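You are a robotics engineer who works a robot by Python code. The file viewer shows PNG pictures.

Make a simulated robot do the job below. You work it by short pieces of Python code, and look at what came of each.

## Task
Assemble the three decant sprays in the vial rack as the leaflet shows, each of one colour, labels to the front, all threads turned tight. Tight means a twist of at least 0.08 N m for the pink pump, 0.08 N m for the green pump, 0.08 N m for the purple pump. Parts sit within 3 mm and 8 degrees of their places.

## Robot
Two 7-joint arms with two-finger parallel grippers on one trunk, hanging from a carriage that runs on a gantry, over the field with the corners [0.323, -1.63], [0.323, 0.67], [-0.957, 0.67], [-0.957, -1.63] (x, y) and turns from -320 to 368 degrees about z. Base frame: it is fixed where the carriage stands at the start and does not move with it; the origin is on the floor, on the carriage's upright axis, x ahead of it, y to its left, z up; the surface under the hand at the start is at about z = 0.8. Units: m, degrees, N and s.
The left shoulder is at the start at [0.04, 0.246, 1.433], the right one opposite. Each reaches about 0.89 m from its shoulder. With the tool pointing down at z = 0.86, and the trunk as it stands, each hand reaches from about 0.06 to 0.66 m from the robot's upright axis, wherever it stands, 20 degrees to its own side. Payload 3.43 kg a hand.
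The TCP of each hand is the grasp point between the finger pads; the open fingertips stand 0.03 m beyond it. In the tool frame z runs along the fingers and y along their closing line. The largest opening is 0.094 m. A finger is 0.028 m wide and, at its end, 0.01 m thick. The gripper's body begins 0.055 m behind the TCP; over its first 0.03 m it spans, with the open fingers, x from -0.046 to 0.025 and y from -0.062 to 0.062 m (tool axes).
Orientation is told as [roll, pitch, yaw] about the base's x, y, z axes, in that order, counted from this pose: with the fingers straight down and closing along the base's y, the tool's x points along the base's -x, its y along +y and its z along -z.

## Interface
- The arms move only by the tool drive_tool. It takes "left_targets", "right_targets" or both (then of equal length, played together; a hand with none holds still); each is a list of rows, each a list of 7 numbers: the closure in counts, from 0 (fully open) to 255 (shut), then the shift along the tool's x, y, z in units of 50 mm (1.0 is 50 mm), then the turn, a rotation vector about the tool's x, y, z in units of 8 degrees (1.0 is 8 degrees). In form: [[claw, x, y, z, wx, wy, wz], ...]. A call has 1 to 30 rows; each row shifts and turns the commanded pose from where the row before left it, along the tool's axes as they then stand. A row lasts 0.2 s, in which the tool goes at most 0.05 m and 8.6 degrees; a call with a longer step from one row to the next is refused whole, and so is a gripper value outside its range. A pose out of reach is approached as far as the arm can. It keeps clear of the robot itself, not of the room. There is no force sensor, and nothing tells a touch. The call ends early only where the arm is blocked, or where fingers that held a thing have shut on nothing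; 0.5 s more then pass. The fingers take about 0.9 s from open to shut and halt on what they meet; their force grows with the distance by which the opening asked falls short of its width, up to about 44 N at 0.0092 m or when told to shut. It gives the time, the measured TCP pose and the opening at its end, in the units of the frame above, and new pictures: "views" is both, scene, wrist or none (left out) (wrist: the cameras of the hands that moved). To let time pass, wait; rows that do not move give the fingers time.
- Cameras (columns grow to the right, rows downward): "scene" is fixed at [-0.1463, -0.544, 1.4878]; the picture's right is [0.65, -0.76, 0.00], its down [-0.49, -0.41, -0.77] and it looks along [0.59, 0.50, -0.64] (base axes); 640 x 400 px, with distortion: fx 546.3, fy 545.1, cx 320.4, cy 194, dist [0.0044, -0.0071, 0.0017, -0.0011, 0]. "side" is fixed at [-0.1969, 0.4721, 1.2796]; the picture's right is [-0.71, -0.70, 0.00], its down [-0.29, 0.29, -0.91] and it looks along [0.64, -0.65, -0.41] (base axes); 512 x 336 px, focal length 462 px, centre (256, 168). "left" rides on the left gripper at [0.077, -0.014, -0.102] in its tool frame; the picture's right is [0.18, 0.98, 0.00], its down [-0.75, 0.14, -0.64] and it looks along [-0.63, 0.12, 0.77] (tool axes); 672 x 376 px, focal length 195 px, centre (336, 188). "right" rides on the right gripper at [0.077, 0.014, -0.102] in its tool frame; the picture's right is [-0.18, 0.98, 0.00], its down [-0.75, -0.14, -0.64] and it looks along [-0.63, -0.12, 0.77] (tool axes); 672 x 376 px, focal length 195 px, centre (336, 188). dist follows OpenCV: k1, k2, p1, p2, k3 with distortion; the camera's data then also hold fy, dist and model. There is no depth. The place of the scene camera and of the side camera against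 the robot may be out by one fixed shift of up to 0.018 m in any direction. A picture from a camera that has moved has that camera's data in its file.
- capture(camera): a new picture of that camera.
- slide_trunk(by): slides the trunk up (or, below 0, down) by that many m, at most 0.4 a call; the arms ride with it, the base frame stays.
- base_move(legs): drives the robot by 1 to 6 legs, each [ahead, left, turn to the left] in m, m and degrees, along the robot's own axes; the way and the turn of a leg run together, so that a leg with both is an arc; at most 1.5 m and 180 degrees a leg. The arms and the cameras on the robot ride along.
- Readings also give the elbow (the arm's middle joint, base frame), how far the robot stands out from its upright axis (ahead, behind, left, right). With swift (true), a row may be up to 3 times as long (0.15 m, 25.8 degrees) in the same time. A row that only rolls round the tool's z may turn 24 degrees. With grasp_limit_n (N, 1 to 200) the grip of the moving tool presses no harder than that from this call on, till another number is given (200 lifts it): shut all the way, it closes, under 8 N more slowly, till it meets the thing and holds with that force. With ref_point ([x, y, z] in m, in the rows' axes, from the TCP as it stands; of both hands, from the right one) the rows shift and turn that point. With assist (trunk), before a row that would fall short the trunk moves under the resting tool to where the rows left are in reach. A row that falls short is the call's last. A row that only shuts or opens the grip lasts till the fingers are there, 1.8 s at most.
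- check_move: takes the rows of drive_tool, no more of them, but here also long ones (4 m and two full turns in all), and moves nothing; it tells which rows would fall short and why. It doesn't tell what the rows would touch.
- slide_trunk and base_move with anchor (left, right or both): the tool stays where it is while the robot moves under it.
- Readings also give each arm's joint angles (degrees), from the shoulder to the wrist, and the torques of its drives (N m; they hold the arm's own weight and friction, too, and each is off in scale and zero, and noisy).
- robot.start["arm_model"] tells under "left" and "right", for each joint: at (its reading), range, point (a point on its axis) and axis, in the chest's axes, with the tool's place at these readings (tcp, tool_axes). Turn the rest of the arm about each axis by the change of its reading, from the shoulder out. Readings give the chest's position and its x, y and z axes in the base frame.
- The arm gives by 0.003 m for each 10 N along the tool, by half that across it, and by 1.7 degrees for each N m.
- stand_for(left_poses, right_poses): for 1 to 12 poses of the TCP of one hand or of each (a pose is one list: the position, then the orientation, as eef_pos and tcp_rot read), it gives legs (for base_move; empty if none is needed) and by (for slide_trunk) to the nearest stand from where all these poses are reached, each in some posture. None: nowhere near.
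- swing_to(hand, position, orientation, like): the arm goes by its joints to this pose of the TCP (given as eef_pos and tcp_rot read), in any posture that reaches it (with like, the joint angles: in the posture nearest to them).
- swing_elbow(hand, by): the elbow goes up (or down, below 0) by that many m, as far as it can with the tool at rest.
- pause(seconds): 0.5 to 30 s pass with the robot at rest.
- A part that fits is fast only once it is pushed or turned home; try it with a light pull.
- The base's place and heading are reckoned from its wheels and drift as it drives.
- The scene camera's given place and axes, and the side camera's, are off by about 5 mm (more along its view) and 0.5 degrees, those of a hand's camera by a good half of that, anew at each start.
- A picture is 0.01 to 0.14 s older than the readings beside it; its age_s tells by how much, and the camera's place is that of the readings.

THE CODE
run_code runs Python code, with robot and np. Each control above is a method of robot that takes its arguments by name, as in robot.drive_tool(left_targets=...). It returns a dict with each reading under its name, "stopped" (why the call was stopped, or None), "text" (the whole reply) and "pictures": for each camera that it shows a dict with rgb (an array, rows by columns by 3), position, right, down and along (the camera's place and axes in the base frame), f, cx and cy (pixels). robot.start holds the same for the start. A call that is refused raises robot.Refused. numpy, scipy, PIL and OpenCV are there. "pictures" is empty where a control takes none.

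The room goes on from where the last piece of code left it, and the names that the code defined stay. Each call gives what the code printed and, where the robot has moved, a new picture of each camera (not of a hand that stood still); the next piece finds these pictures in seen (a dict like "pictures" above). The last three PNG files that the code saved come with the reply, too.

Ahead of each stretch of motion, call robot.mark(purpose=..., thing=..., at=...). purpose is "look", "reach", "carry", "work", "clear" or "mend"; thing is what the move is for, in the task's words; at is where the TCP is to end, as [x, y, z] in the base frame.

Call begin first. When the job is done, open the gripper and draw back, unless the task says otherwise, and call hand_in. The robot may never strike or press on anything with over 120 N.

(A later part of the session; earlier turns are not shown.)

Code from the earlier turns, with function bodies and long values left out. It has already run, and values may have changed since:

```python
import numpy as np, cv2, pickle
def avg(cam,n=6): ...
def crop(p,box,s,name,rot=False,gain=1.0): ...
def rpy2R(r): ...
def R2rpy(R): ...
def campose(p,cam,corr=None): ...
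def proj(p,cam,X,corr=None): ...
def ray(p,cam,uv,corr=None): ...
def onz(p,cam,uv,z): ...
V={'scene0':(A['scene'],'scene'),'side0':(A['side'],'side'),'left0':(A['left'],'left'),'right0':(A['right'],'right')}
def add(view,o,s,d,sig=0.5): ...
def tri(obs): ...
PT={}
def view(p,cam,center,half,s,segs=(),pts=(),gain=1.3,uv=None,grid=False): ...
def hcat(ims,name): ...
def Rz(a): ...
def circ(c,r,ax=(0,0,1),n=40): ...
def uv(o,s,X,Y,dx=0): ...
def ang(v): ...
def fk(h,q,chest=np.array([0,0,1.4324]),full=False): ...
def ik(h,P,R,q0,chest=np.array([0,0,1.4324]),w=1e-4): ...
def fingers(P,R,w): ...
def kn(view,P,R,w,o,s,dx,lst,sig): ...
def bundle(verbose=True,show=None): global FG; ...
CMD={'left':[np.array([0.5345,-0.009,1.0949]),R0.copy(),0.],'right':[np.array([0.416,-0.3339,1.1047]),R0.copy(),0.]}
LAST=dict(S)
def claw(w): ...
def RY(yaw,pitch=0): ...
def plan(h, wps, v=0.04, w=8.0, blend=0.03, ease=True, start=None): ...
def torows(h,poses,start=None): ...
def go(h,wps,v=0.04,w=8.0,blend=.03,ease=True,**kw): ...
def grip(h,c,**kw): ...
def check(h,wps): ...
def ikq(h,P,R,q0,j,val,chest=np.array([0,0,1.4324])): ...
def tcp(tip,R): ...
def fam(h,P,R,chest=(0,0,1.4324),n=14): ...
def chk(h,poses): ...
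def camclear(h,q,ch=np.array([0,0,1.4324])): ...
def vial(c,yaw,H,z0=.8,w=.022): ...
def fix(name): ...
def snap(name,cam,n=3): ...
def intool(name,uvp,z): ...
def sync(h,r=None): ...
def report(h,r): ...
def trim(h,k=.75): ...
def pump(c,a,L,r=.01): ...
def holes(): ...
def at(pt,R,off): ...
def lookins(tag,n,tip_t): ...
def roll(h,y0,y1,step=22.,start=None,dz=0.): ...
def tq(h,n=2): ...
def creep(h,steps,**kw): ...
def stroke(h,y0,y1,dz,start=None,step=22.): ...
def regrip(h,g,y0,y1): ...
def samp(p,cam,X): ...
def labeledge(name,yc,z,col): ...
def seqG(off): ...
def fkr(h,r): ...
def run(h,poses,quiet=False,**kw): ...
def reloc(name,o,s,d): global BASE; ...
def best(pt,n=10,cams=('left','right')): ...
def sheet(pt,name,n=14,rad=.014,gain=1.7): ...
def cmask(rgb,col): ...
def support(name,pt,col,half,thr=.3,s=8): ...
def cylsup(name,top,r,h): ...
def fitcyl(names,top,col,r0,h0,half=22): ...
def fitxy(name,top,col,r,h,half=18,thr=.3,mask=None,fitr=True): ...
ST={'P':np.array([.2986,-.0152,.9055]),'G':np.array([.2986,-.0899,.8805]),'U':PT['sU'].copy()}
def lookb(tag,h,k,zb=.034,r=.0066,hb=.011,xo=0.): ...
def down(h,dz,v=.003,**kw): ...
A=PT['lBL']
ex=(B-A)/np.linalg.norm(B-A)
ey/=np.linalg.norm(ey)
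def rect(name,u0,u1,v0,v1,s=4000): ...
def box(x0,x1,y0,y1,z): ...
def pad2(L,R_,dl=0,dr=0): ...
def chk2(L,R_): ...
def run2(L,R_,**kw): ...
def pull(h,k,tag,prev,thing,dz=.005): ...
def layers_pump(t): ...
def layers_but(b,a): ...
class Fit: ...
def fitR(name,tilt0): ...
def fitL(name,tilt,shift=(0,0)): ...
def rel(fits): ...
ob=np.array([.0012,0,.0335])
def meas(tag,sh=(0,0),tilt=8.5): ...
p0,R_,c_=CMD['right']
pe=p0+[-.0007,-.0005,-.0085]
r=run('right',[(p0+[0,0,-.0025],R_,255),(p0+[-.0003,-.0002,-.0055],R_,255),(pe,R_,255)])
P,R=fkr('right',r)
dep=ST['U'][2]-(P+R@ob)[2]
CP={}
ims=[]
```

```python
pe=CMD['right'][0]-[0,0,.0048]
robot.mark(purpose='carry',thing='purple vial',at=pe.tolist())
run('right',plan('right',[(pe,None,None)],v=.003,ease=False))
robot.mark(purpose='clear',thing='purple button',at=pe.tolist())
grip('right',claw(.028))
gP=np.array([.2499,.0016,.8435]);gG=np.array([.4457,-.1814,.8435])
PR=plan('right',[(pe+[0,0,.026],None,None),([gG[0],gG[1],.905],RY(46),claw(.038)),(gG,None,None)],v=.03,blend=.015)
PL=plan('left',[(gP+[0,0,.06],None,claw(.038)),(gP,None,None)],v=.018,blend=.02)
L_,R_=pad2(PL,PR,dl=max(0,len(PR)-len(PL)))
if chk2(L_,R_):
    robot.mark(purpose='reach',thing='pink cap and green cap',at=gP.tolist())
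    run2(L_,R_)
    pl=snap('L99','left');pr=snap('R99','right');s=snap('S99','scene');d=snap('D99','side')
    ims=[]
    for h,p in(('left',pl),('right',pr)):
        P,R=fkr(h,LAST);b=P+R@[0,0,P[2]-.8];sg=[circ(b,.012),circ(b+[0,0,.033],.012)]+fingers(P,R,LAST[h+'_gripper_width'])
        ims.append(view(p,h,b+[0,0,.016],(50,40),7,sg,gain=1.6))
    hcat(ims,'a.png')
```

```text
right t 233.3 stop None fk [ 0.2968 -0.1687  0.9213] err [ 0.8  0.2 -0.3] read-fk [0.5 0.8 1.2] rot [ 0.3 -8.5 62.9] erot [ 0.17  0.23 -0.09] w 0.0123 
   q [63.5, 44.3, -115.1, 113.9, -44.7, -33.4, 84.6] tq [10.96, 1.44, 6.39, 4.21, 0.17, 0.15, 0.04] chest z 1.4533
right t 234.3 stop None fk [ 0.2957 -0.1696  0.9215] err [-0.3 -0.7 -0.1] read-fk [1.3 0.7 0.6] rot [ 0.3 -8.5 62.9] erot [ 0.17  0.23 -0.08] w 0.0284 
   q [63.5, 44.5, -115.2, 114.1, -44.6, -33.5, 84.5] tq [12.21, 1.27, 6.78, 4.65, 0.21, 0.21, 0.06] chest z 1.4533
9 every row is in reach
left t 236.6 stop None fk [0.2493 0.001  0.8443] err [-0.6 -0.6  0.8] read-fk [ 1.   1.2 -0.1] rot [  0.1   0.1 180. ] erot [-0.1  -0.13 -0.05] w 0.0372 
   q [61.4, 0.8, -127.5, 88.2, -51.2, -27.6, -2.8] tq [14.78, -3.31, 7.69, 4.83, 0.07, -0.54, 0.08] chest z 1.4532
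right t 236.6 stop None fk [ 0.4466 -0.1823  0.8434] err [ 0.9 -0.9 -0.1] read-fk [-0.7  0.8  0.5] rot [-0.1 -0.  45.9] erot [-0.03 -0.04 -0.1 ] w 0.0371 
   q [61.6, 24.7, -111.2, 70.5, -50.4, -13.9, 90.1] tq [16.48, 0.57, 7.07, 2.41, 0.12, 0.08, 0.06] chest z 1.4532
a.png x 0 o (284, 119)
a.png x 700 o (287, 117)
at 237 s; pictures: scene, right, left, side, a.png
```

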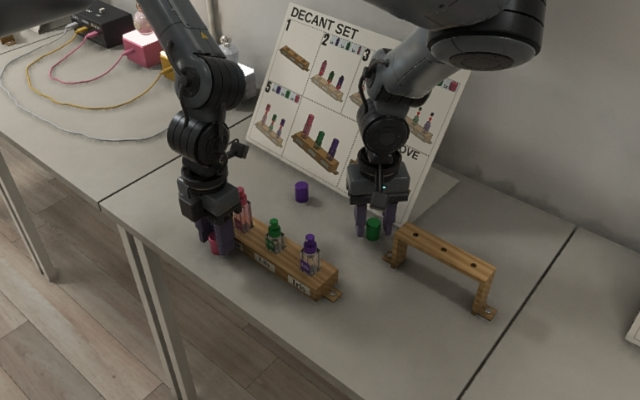

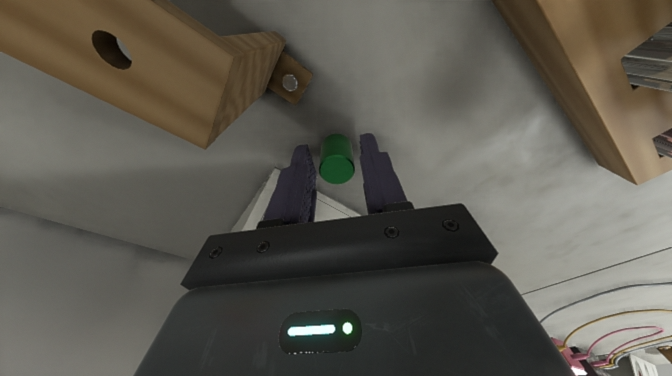

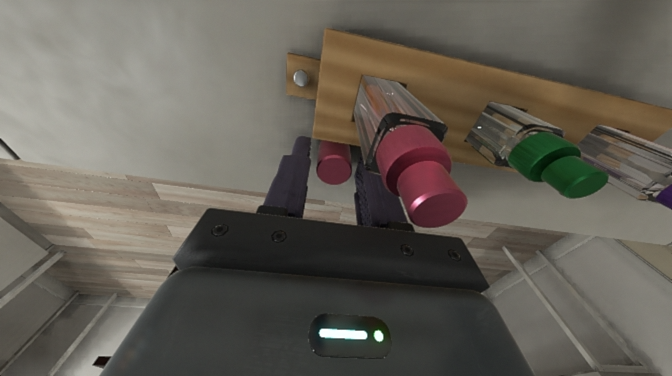

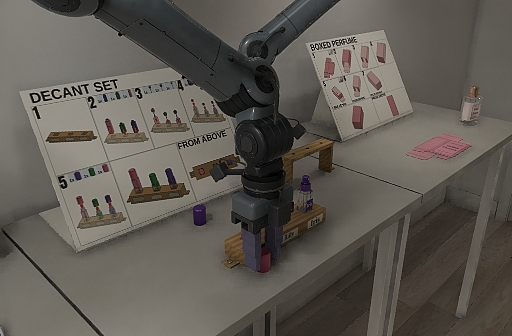

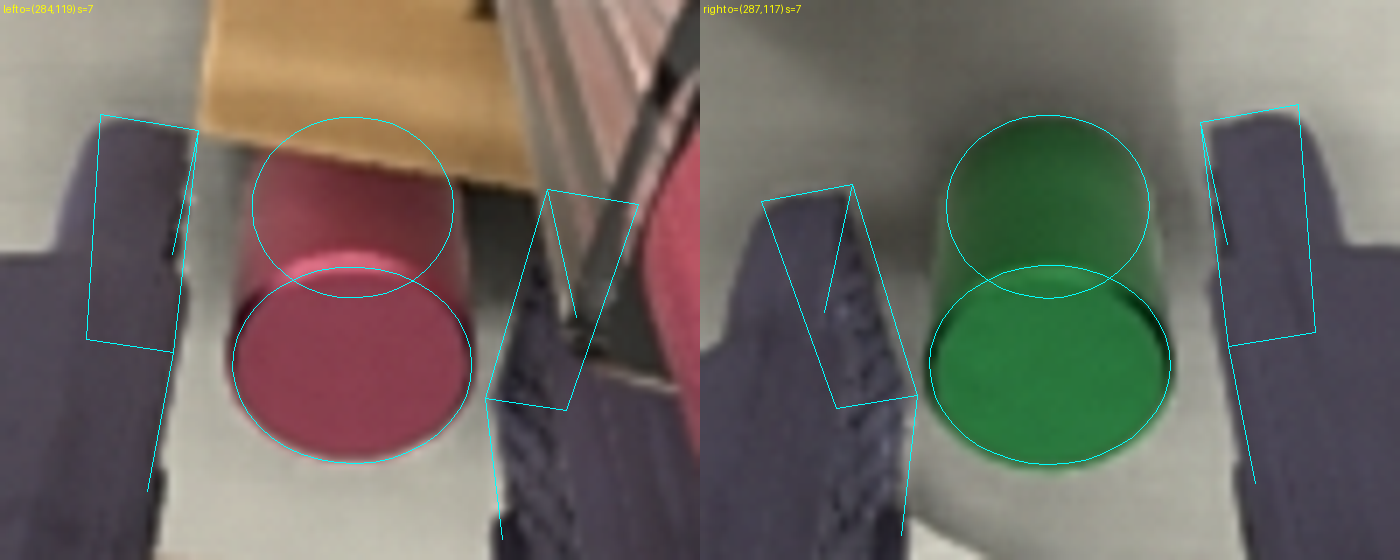

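```python
robot.mark(purpose='reach',thing='pink cap and green cap',at=gP.tolist())
run2([(CMD['left'][0],CMD['left'][1],255)],[(CMD['right'][0],CMD['right'][1],255)],grasp_limit_n=36)
ZB={h:fkr(h,LAST)[0][2]-.800 for h in('left','right')};print(ZB)
def sprayseg(t): return [circ(t+[0,0,.007],.006),circ(t-[0,0,.005],.0065),circ(t-[0,0,.008],.0097),circ(t-[0,0,.021],.01)]
tgt=ST['P']+[-.0005,-.0005,.007+ZB['left']+.007]
p0=CMD['left'][0].copy()
robot.mark(purpose='carry',thing='pink cap',at=tgt.tolist())
ps=plan('left',[([p0[0],p0[1],.90],None,None),([p0[0]+.008,p0[1]-.003,tgt[2]+.008],None,None),(tgt,None,None)],v=.025,blend=.022)
print([np.round(p,3).tolist() for p,_,_ in ps]);chk('left',ps);run('left',ps)
def lookc(tag,h,k,xo=0.):
    p=snap(h[0].upper()+tag,h);s=snap('S'+tag,'scene');d=snap('D'+tag,'side')
    P,R=fkr(h,LAST);t=ST[k];b=P+R@[xo,0,ZB[h]];print('cap rim',b,'vs collar foot mm',((b-t+[0,0,.021])*1000).round(1))
    sg=sprayseg(t)+[circ(b,.012),circ(b-R[:,2]*.033,.012)];c=(b+t-[0,0,.01])/2
    hcat([view(p,h,c,(26,36),10,sg,gain=1.7),view(s,'scene',c,(16,23),16,sg,gain=1.7),view(d,'side',c,(16,23),16,sg,gain=1.7)],'a.png')
    hcat([view(p,h,c,(26,36),10,gain=1.7),view(s,'scene',c,(16,23),16,gain=1.7),view(d,'side',c,(16,23),16,gain=1.7)],'b.png')
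lookc('100','left','P')
```

```text
left t 237.7 stop None fk [0.25   0.0009 0.8441] err [ 0.1 -0.7  0.6] read-fk [0.4 1.3 0.1] rot [   0.1    0.2 -179.9] erot [-0.15 -0.2   0.07] w 0.0245 
   q [61.4, 0.8, -127.5, 88.1, -51.1, -27.6, -2.8] tq [14.61, -4.13, 8.27, 4.5, -0.04, -0.44, 0.11] chest z 1.4532
right t 237.7 stop None fk [ 0.4466 -0.1822  0.8433] err [ 0.9 -0.8 -0.2] read-fk [-0.7  0.8  0.6] rot [-0.  -0.  45.9] erot [-0.03 -0.04 -0.1 ] w 0.0242 
   q [61.6, 24.7, -111.2, 70.5, -50.4, -13.9, 90.1] tq [16.88, 0.54, 6.77, 1.83, -0.02, 0.13, 0.02] chest z 1.4532
{'left': np.float64(0.044052085483251124), 'right': np.float64(0.04334759706793068)}
[[0.25, 0.002, 0.855], [0.25, 0.002, 0.879], [0.251, 0.001, 0.903], [0.253, 0.0, 0.927], [0.255, -0.0, 0.95], [0.267, -0.005, 0.969], [0.289, -0.012, 0.966], [0.298, -0.015, 0.964]]
8 every row is in reach
left t 239.7 stop None fk [ 0.2987 -0.0152  0.964 ] err [ 0.4 -0.1 -0.2] read-fk [0.5 0.4 2.3] rot [  0.1   0.1 180. ] erot [-0.05 -0.13 -0.02] w 0.0245 
   q [74.3, 3.1, -116.6, 100.0, -65.4, -20.2, 6.0] tq [16.73, -3.14, 8.98, 4.18, 0.02, -0.51, 0.12] chest z 1.4546
cap rim [ 0.2988 -0.0152  0.9199] vs collar foot mm [-0.  -0.7 34.8]
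a.png x 0 o (308, 107)
a.png x 520 o (224, 169)
a.png x 1032 o (234, 175)
b.png x 0 o (308, 107)
b.png x 520 o (224, 169)
b.png x 1032 o (234, 175)
at 240 s; pictures: scene, right, left, side, a.png, b.png
```

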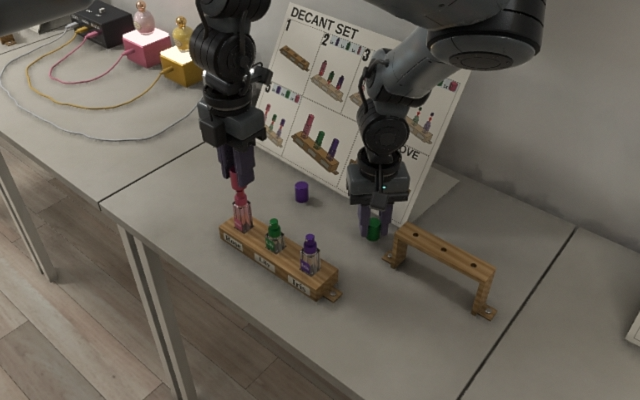

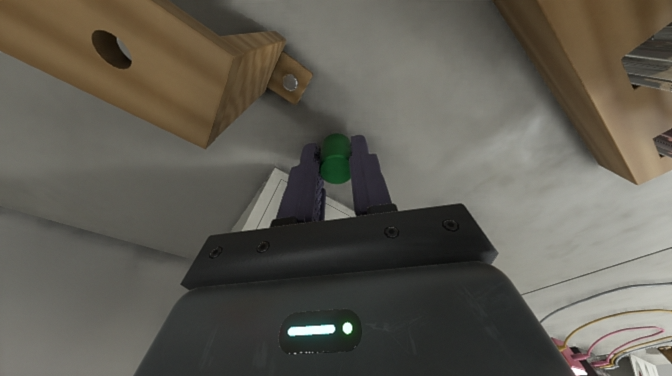

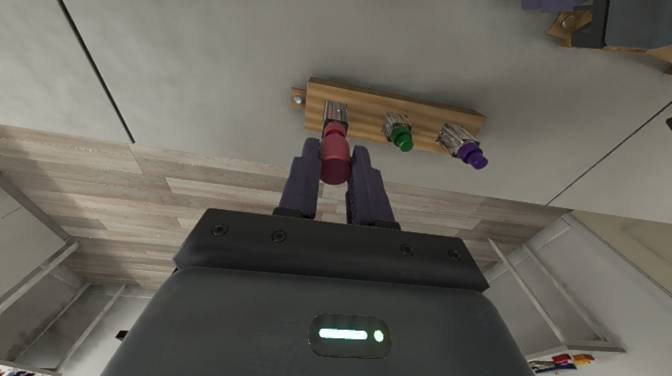

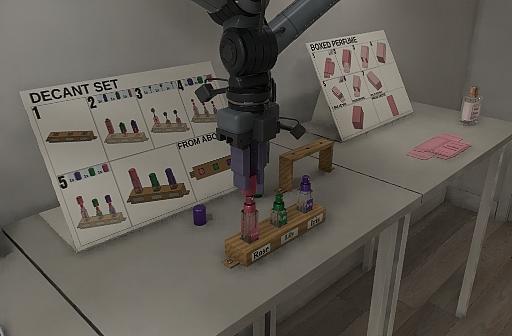

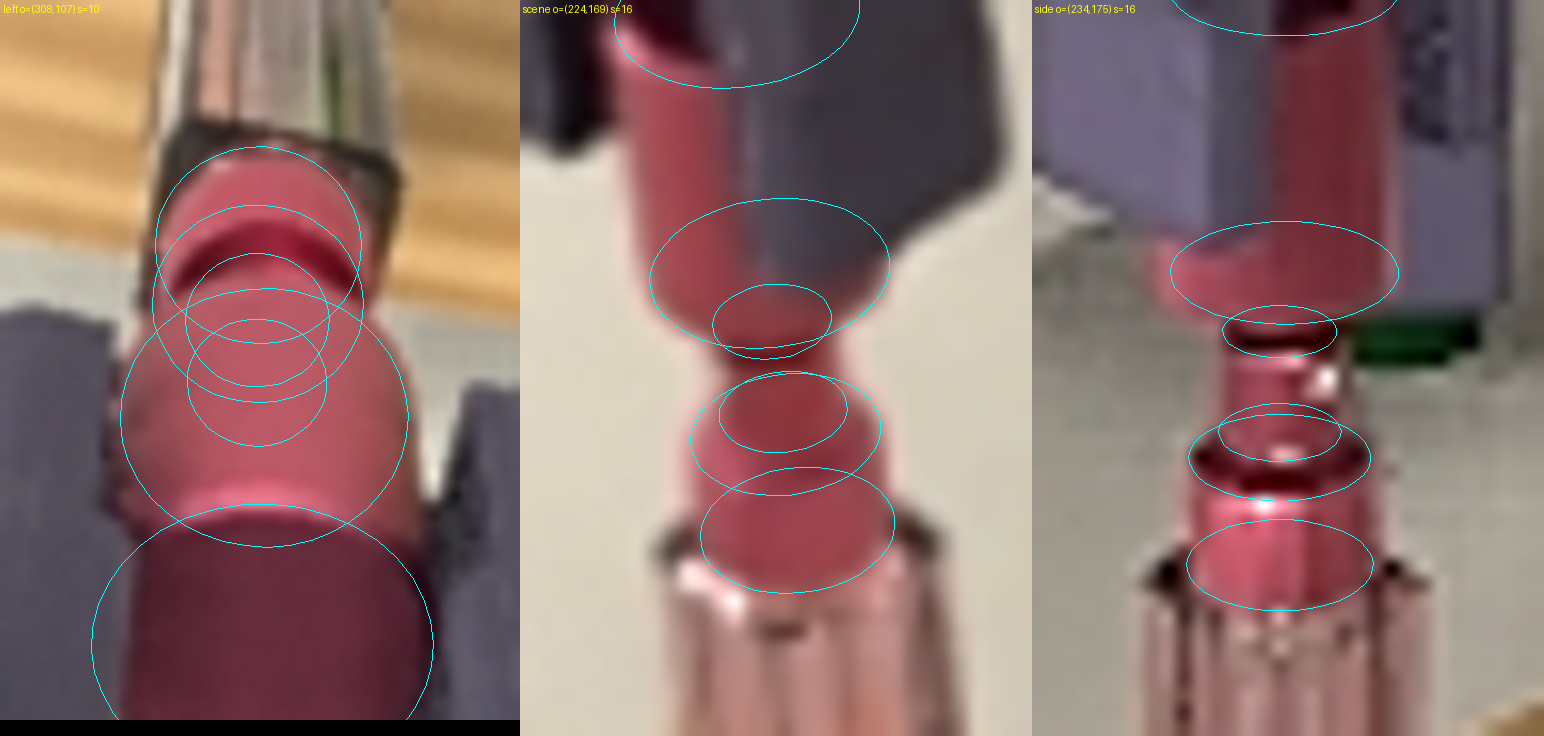

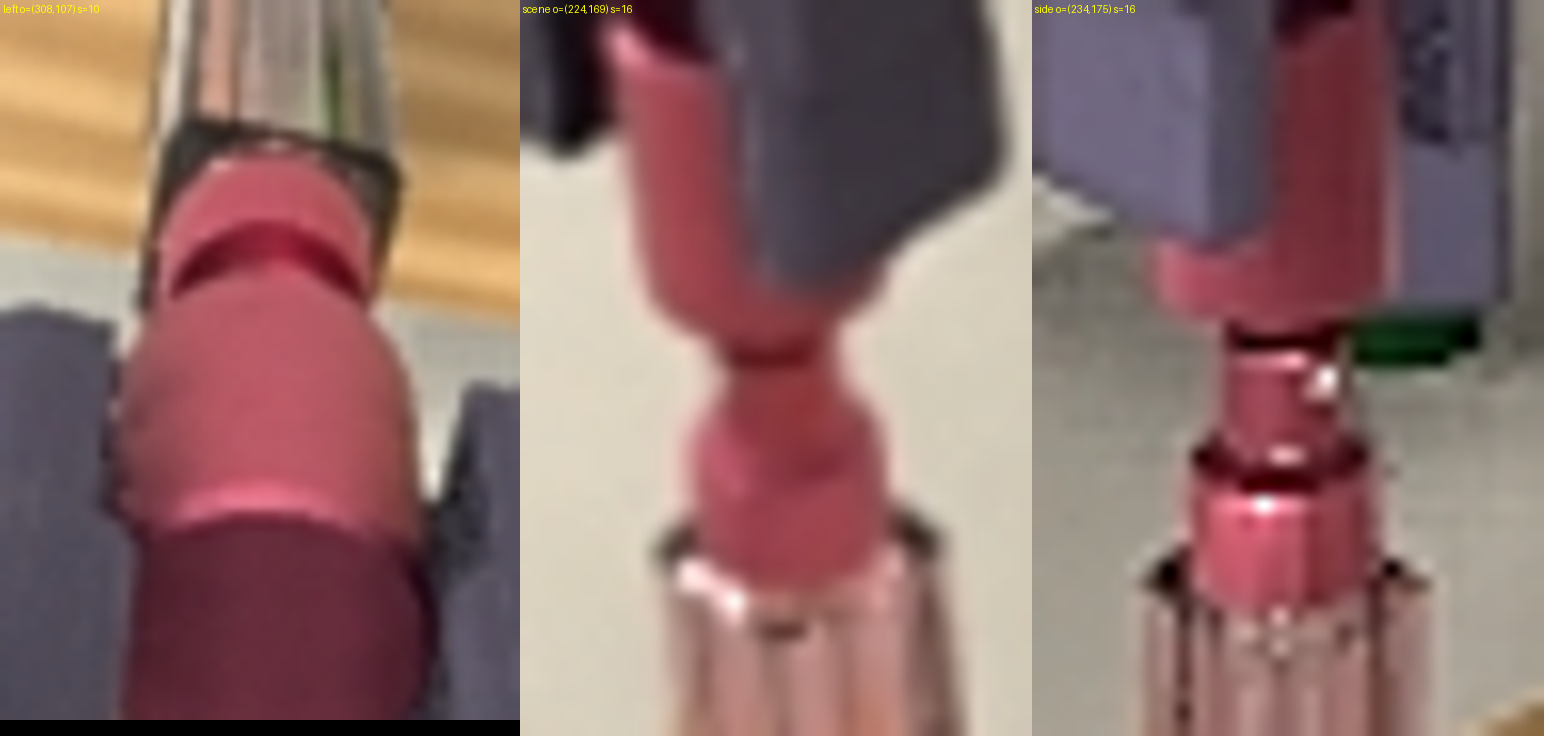

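```python
pe=CMD['left'][0]+[-.0009,-.0003,-.0195]
robot.mark(purpose='carry',thing='pink cap',at=pe.tolist())
go('left',[(pe,None,None)],v=.008)
lookc('101','left','P',xo=.0005)
```

```text
left t 240.8 stop None fk [ 0.2974 -0.0145  0.9441] err [-0.1  0.8 -0.5] read-fk [ 0.9  0.1 -0.2] rot [  0.1   0.2 180. ] erot [-0.06 -0.17 -0.  ] w 0.0245 
   q [72.3, 2.7, -118.1, 97.4, -63.3, -21.3, 3.9] tq [15.36, -2.33, 9.44, 3.61, -0.01, -0.48, 0.1] chest z 1.4546
cap rim [ 0.298  -0.0146  0.9001] vs collar foot mm [-0.8 -0.  15. ]
a.png x 0 o (309, 111)
a.png x 520 o (224, 173)
a.png x 1032 o (234, 181)
b.png x 0 o (309, 111)
b.png x 520 o (224, 173)
b.png x 1032 o (234, 181)
at 241 s; pictures: scene, left, side, a.png, b.png
```

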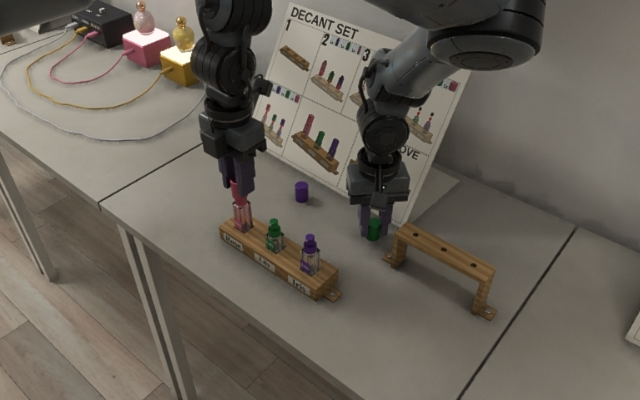

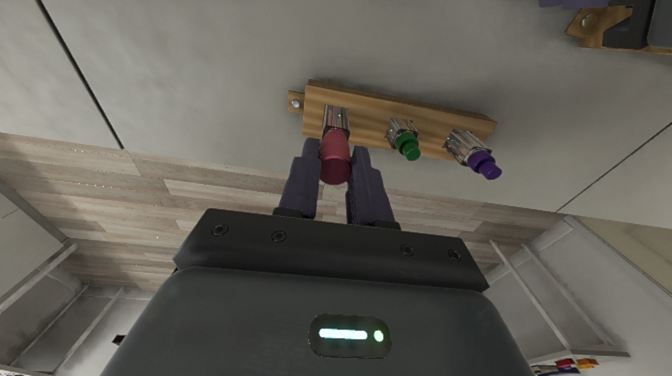

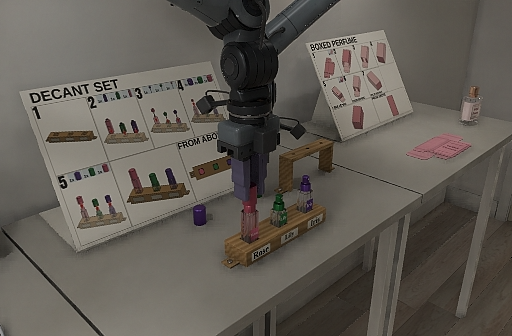

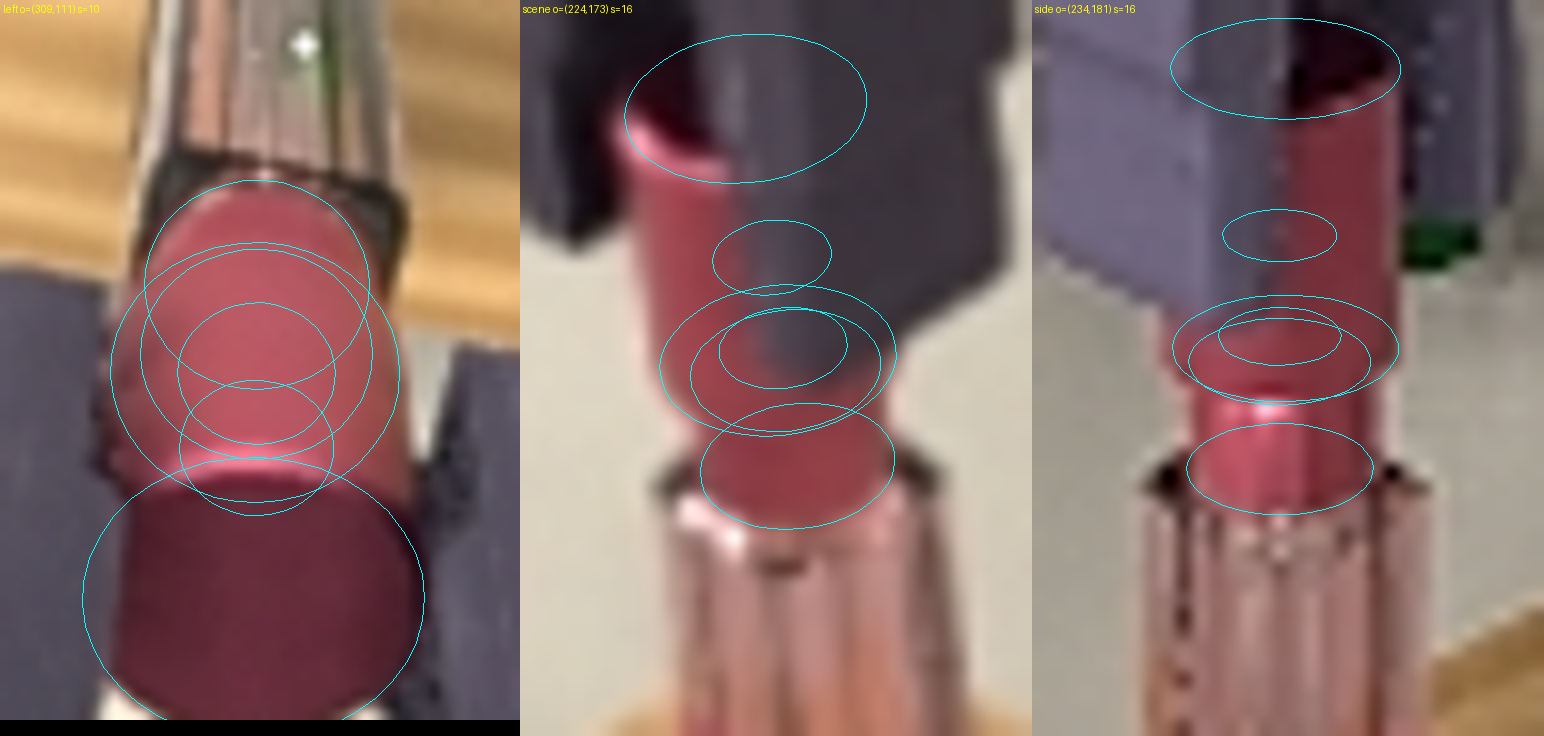

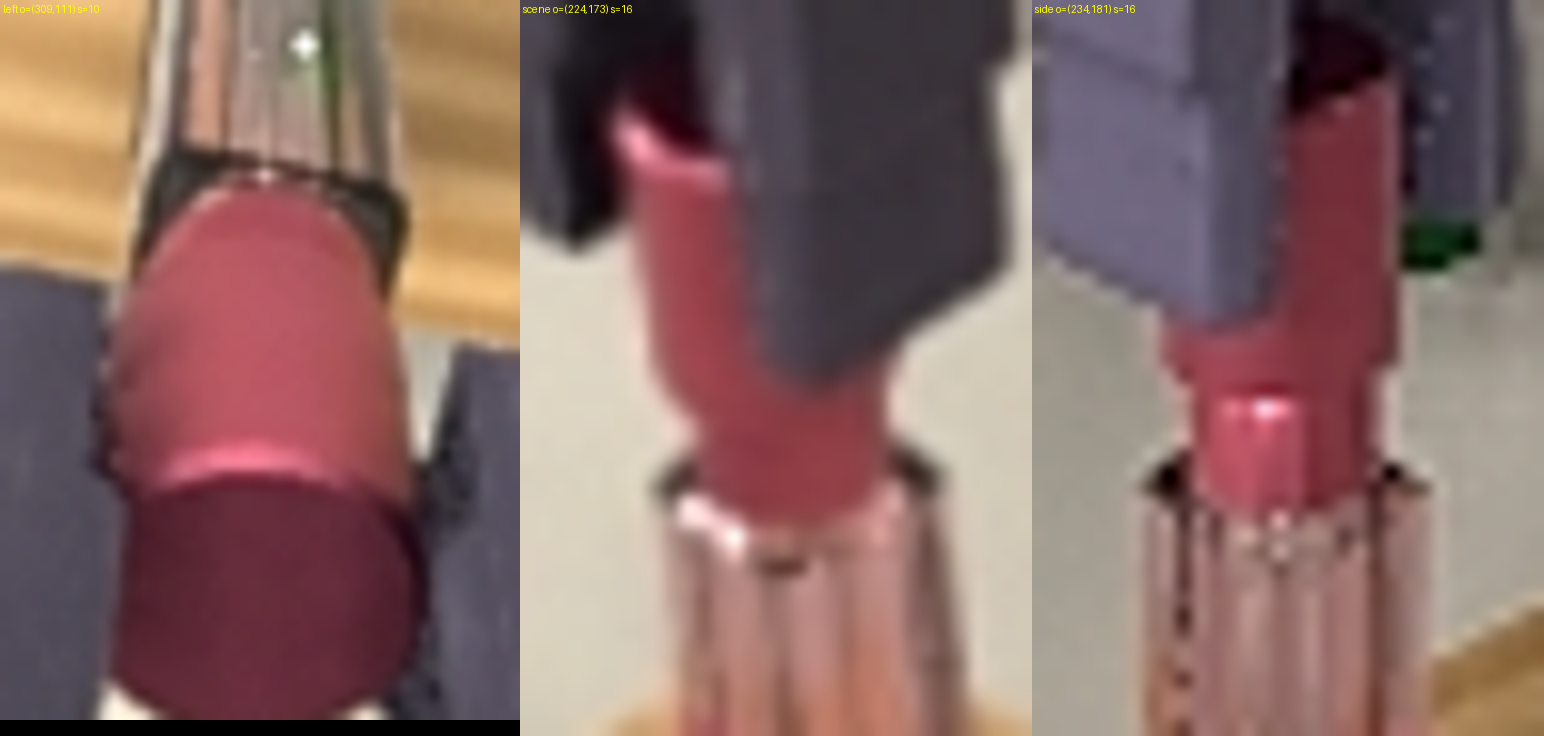

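```python
def rimh(h,k,r): 
    P,R=fkr(h,r);return (P+R@[0,0,ZB[h]])[2]-(ST[k][2]-.021),P[2]-CMD[h][0][2]
def capon(h,k,sh,thing):
    p0,R_,c_=CMD[h];sh=np.array([sh[0],sh[1],0]);h0,e0=rimh(h,k,LAST);dz=h0-e0-.0105
    robot.mark(purpose='work',thing=thing,at=(p0+sh-[0,0,h0]).tolist())
    r=run(h,[(p0+sh-[0,0,a*dz],R_,255) for a in(.25,.62,1)])
    a,e=rimh(h,k,r);print('rim',a,'give',e)
    if e<.0013:
        r=down(h,.0105,v=.004);a,e=rimh(h,k,r);print('rim',a,'give',e)
    return a,e
a,e=capon('left','P',(.0002,-.0003),'pink cap')
lookc('102','left','P',xo=.0005)
```

```text
left t 242.0 stop None fk [ 0.2973 -0.015   0.9388] err [-0.4  0.6 -0.9] read-fk [1.6 0.  1. ] rot [   0.1    0.2 -180. ] erot [-0.05 -0.15  0.05] w 0.0245 
   q [71.7, 2.5, -118.4, 96.5, -62.8, -21.5, 3.3] tq [16.71, -2.91, 8.88, 3.91, -0.1, -0.43, 0.11] chest z 1.4546
rim 0.009587269575058621 give -0.0009126822396641199
left t 242.8 stop None fk [ 0.2978 -0.0152  0.9304] err [0.1 0.5 1.2] read-fk [ 0.7 -0.1  1.5] rot [ -0.    0.2 180. ] erot [ 0.   -0.16 -0.05] w 0.0245 
   q [70.9, 2.2, -119.0, 95.1, -61.9, -21.7, 2.2] tq [14.37, -3.06, 7.69, 2.36, 0.12, -0.5, 0.04] chest z 1.4548
rim 0.0012466443368320812 give 0.0012466904430201708
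cap rim [ 0.2984 -0.0152  0.8864] vs collar foot mm [-0.4 -0.6  1.2]
a.png x 0 o (308, 115)
a.png x 520 o (225, 176)
a.png x 1032 o (234, 184)
b.png x 0 o (308, 115)
b.png x 520 o (225, 176)
b.png x 1032 o (234, 184)
at 243 s; pictures: scene, left, side, a.png, b.png
```

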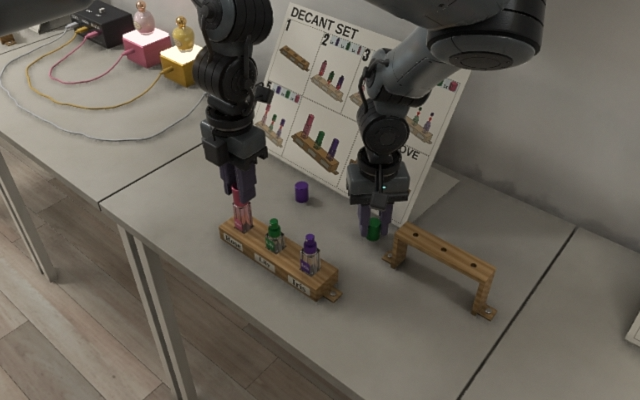

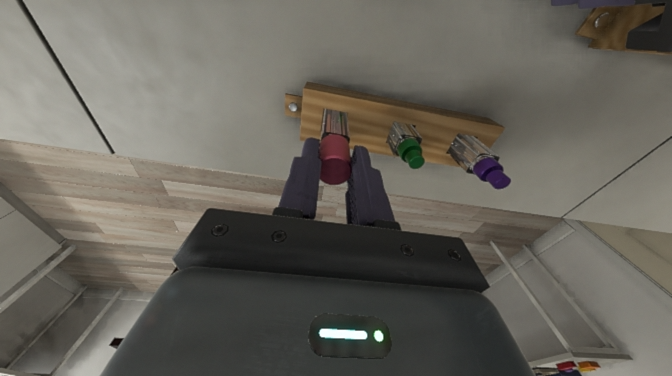

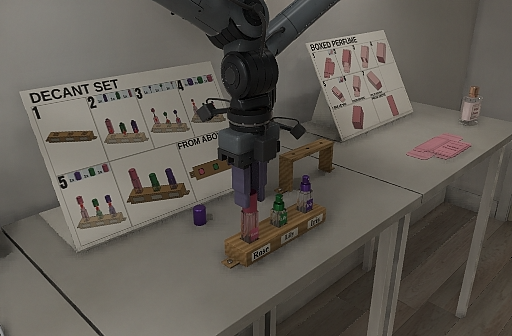

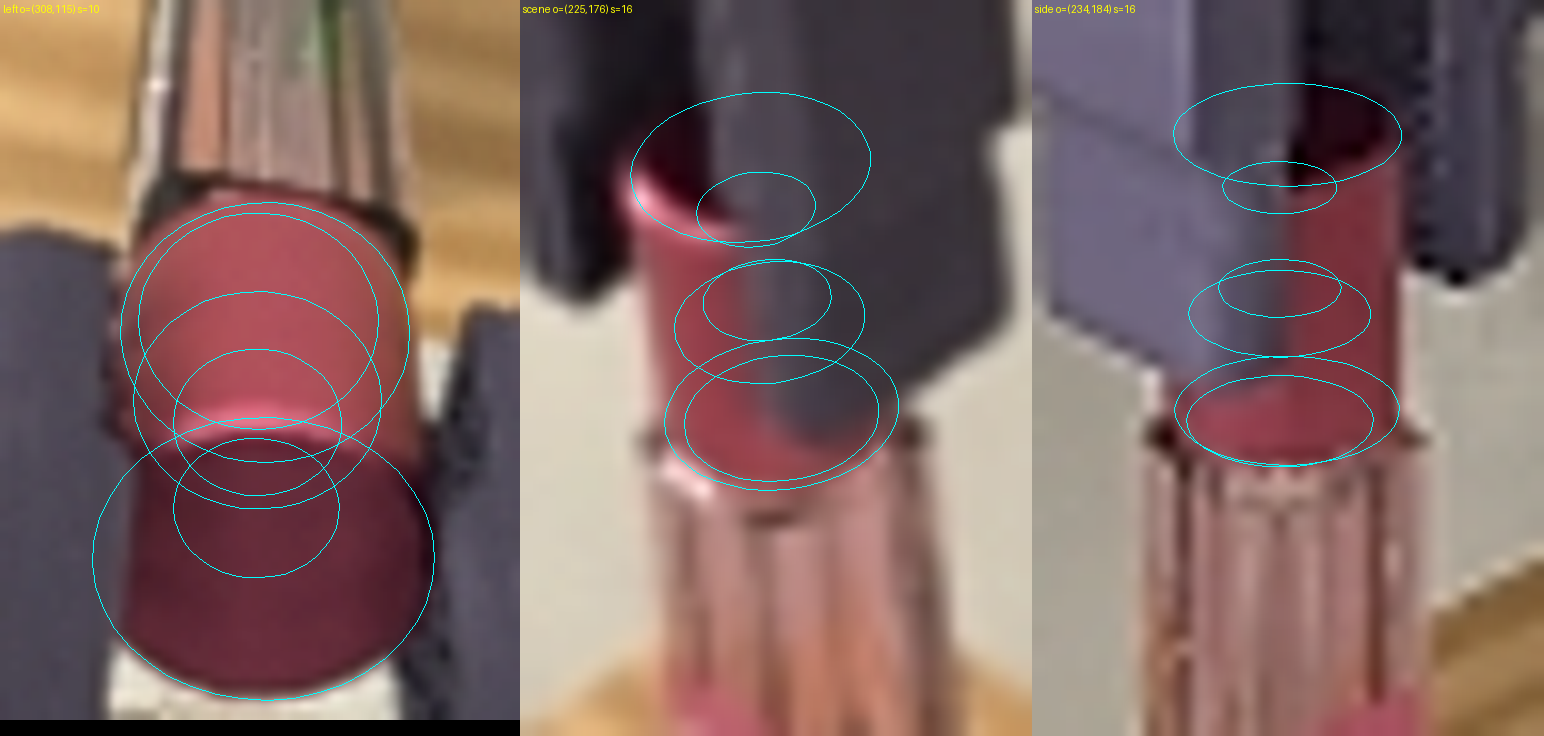

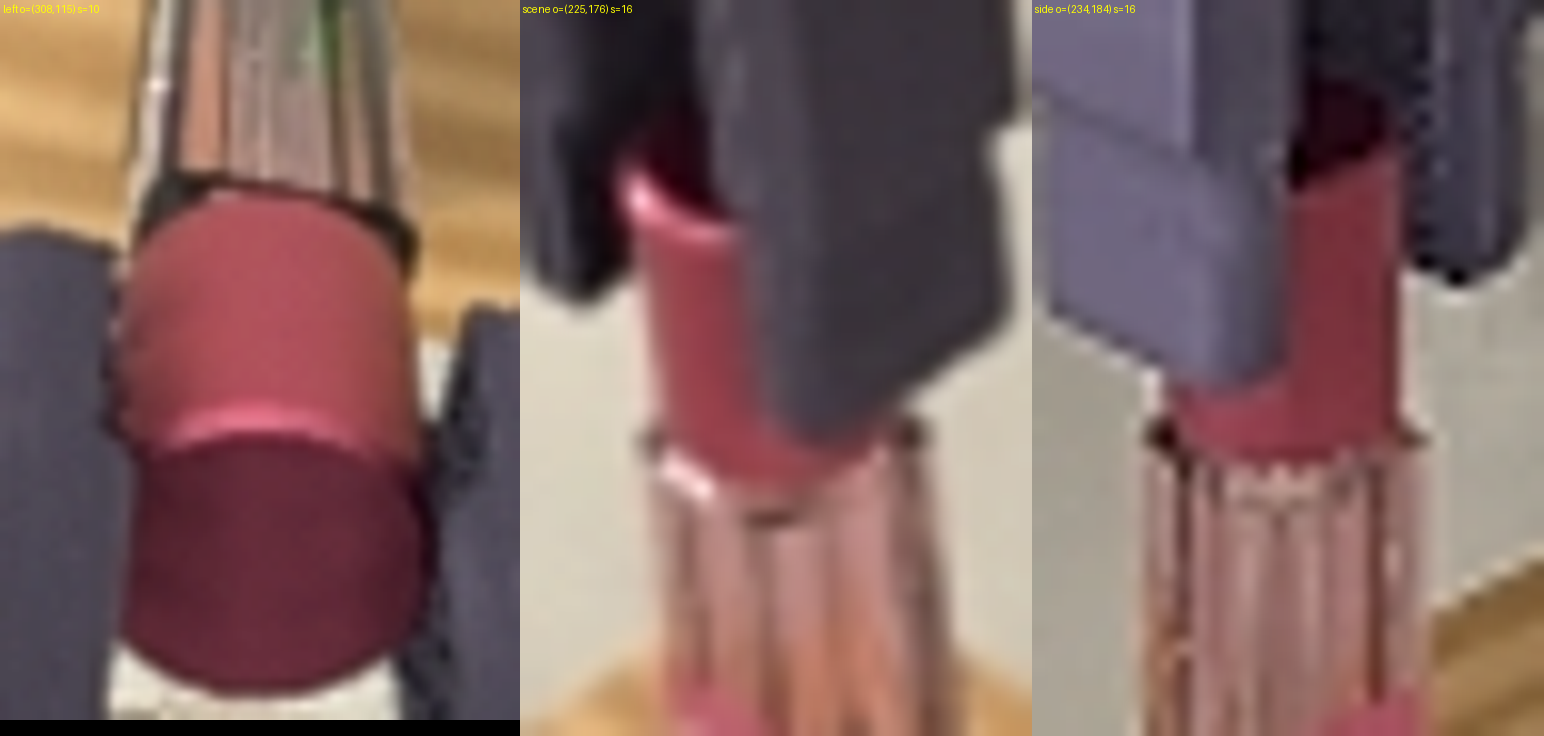

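```python
robot.mark(purpose='work',thing='pink cap',at=(CMD['left'][0]-[0,0,.002]).tolist())
r=down('left',.0065,v=.0025);print(rimh('left','P',r))
lookc('103','left','P',xo=.0005)
zs=pull('left','P','104','103','pink cap')
```

```text
left t 243.8 stop None fk [ 0.2988 -0.0166  0.9279] err [ 1.2 -1.   5.2] read-fk [ 0.5  1.7 -0.1] rot [ -0.    0.3 179.8] erot [ 0.03 -0.31 -0.22] w 0.0242 
   q [70.6, 1.9, -119.1, 94.4, -61.7, -21.8, 1.7] tq [12.23, -3.18, 6.12, 1.16, 0.69, -0.66, 0.12] chest z 1.4547
(np.float64(-0.001271639406906444), np.float64(0.005227947974823177))
cap rim [ 0.2996 -0.0166  0.8839] vs collar foot mm [ 0.7 -2.  -1.3]
a.png x 0 o (307, 117)
a.png x 520 o (226, 177)
a.png x 1032 o (234, 185)
b.png x 0 o (307, 117)
b.png x 520 o (226, 177)
b.png x 1032 o (234, 185)
left t 244.9 stop None fk [ 0.2979 -0.0153  0.9315] err [ 0.2  0.3 -1.4] read-fk [ 0.3 -0.5  1.8] rot [   0.     0.3 -179.9] erot [-0.04 -0.27  0.07] w 0.0241 
   q [70.9, 2.3, -118.8, 95.3, -62.1, -21.9, 2.4] tq [15.77, -3.56, 9.26, 3.32, -0.02, -0.38, 0.02] chest z 1.4545
a.png x 0 o (227, 172)
a.png x 392 o (227, 172)
a.png x 784 o (235, 180)
a.png x 1176 o (235, 180)
at 245 s; pictures: scene, side, b.png, a.png
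```

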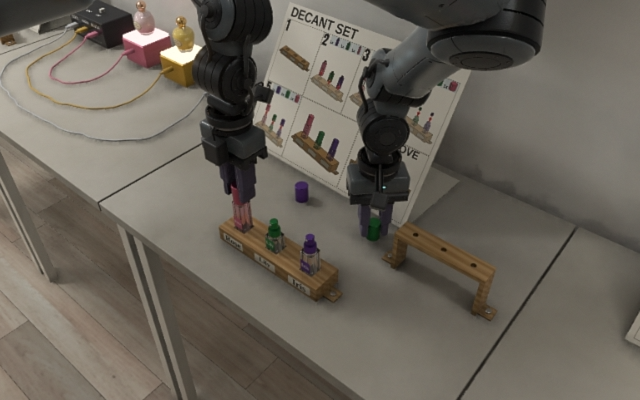

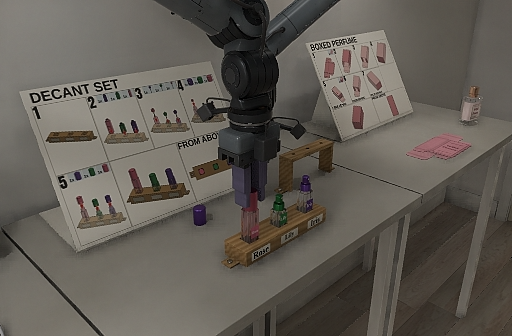

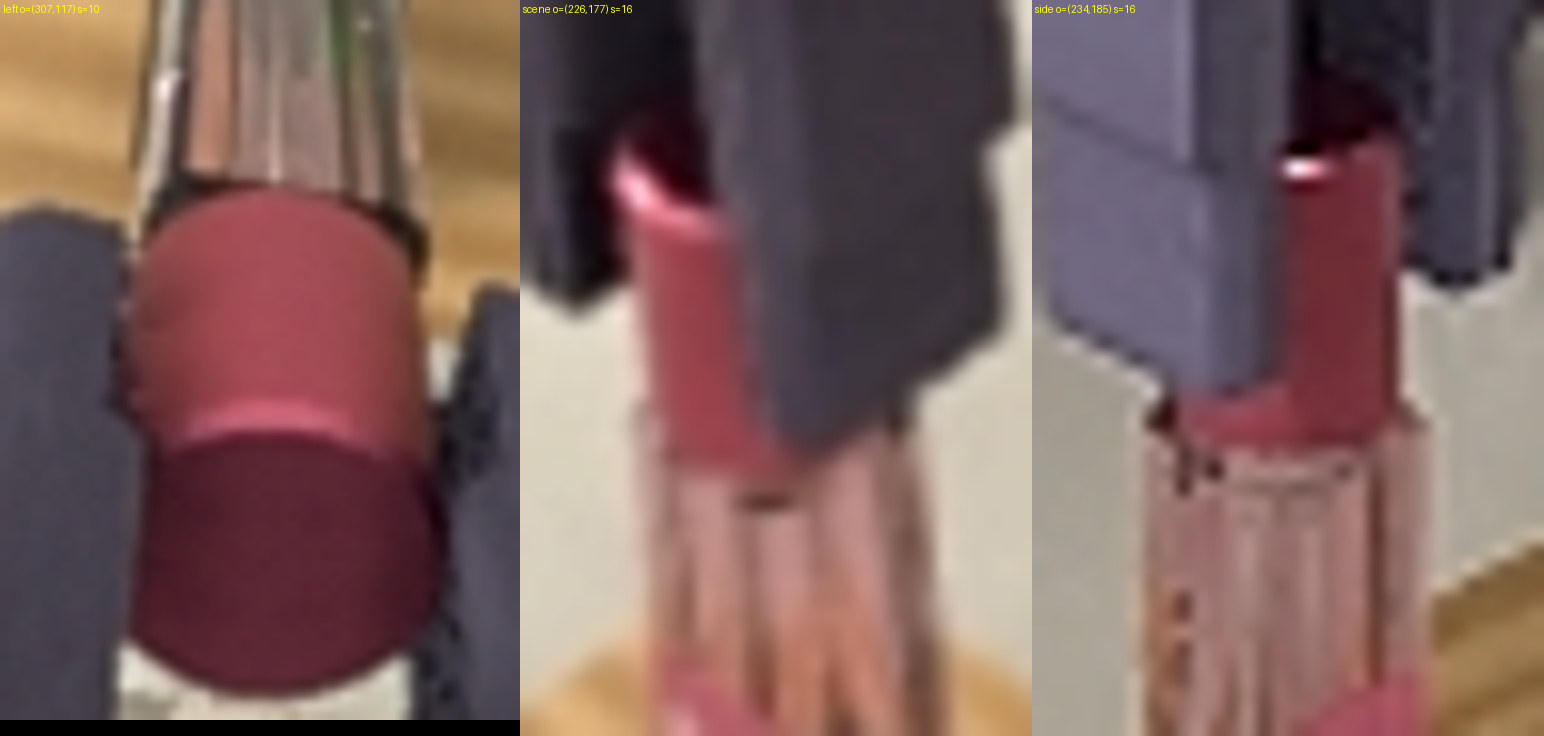

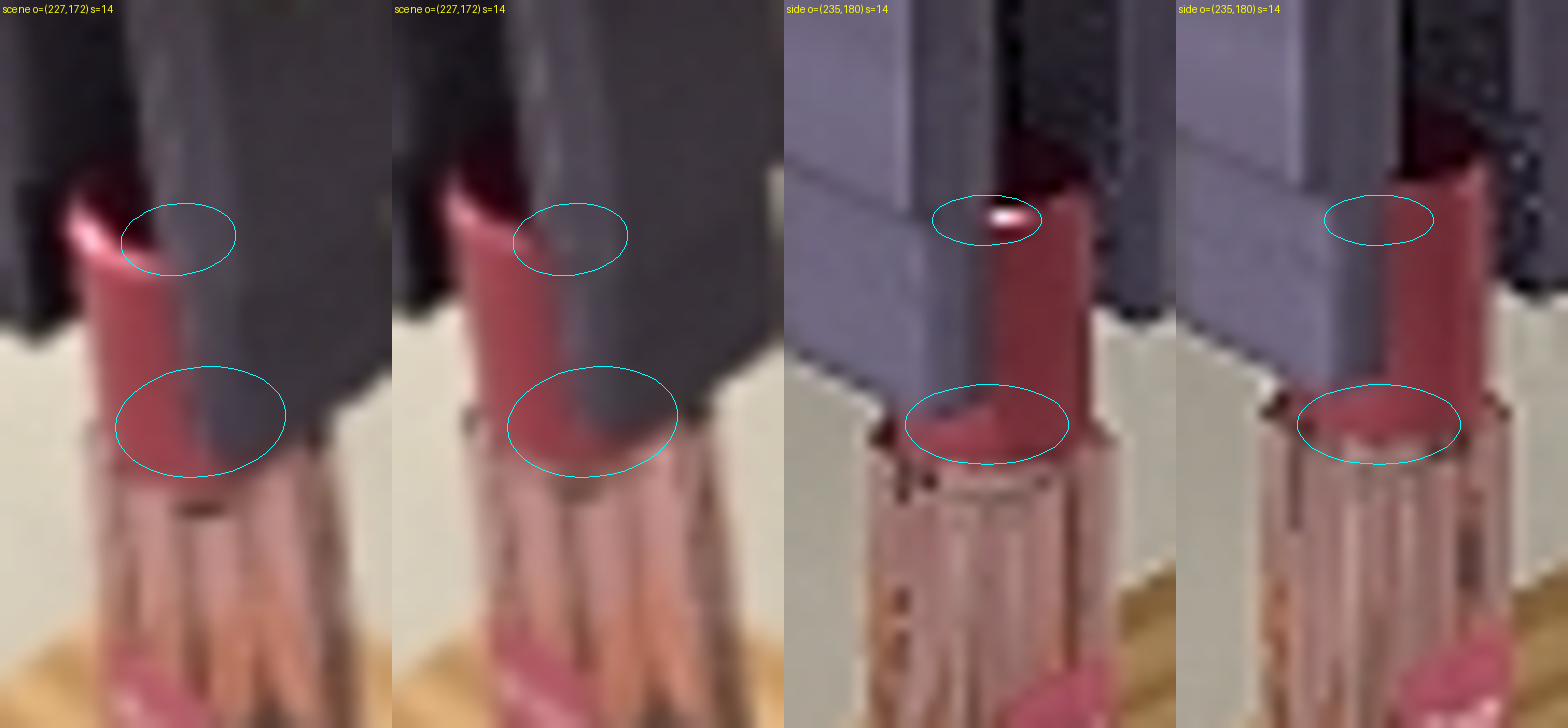

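```python
c6=A+.2*ex+.075*ey
bb=best(c6,8);print([(round(a,3),k) for a,k,_,_ in bb])
ims=[rect(k,.125,.215,.045,.12,8000) for k in('L86','L88')]
hcat(ims,'a.png')
ims=[rect(k,.125,.215,.045,.12,8000) for _,k,_,_ in bb if k not in('L86','L88','L87','L89')][:2]
hcat(ims,'b.png')
t=ST['U'];ims=[view(V['R70'][0],'right',t-[0,0,.015],(40,40),8,sprayseg(t)[2:],gain=1.4)]
t=ST['P'];ims+=[view(V['R70'][0],'right',t-[0,0,.015],(40,40),8,sprayseg(t)[2:],gain=1.4)]
hcat(ims,'c.png')
```

```text
[(np.float64(0.142), 'L6'), (np.float64(0.16), 'L5'), (np.float64(0.16), 'R55'), (np.float64(0.176), 'L4'), (np.float64(0.19), 'R45'), (np.float64(0.192), 'R43'), (np.float64(0.2), 'R560'), (np.float64(0.204), 'R40')]
a.png x 0 o None
a.png x 720 o None
b.png x 0 o None
b.png x 720 o None
c.png x 0 o (193, 144)
c.png x 640 o (375, 131)
at 245 s; pictures: a.png, b.png, c.png
```

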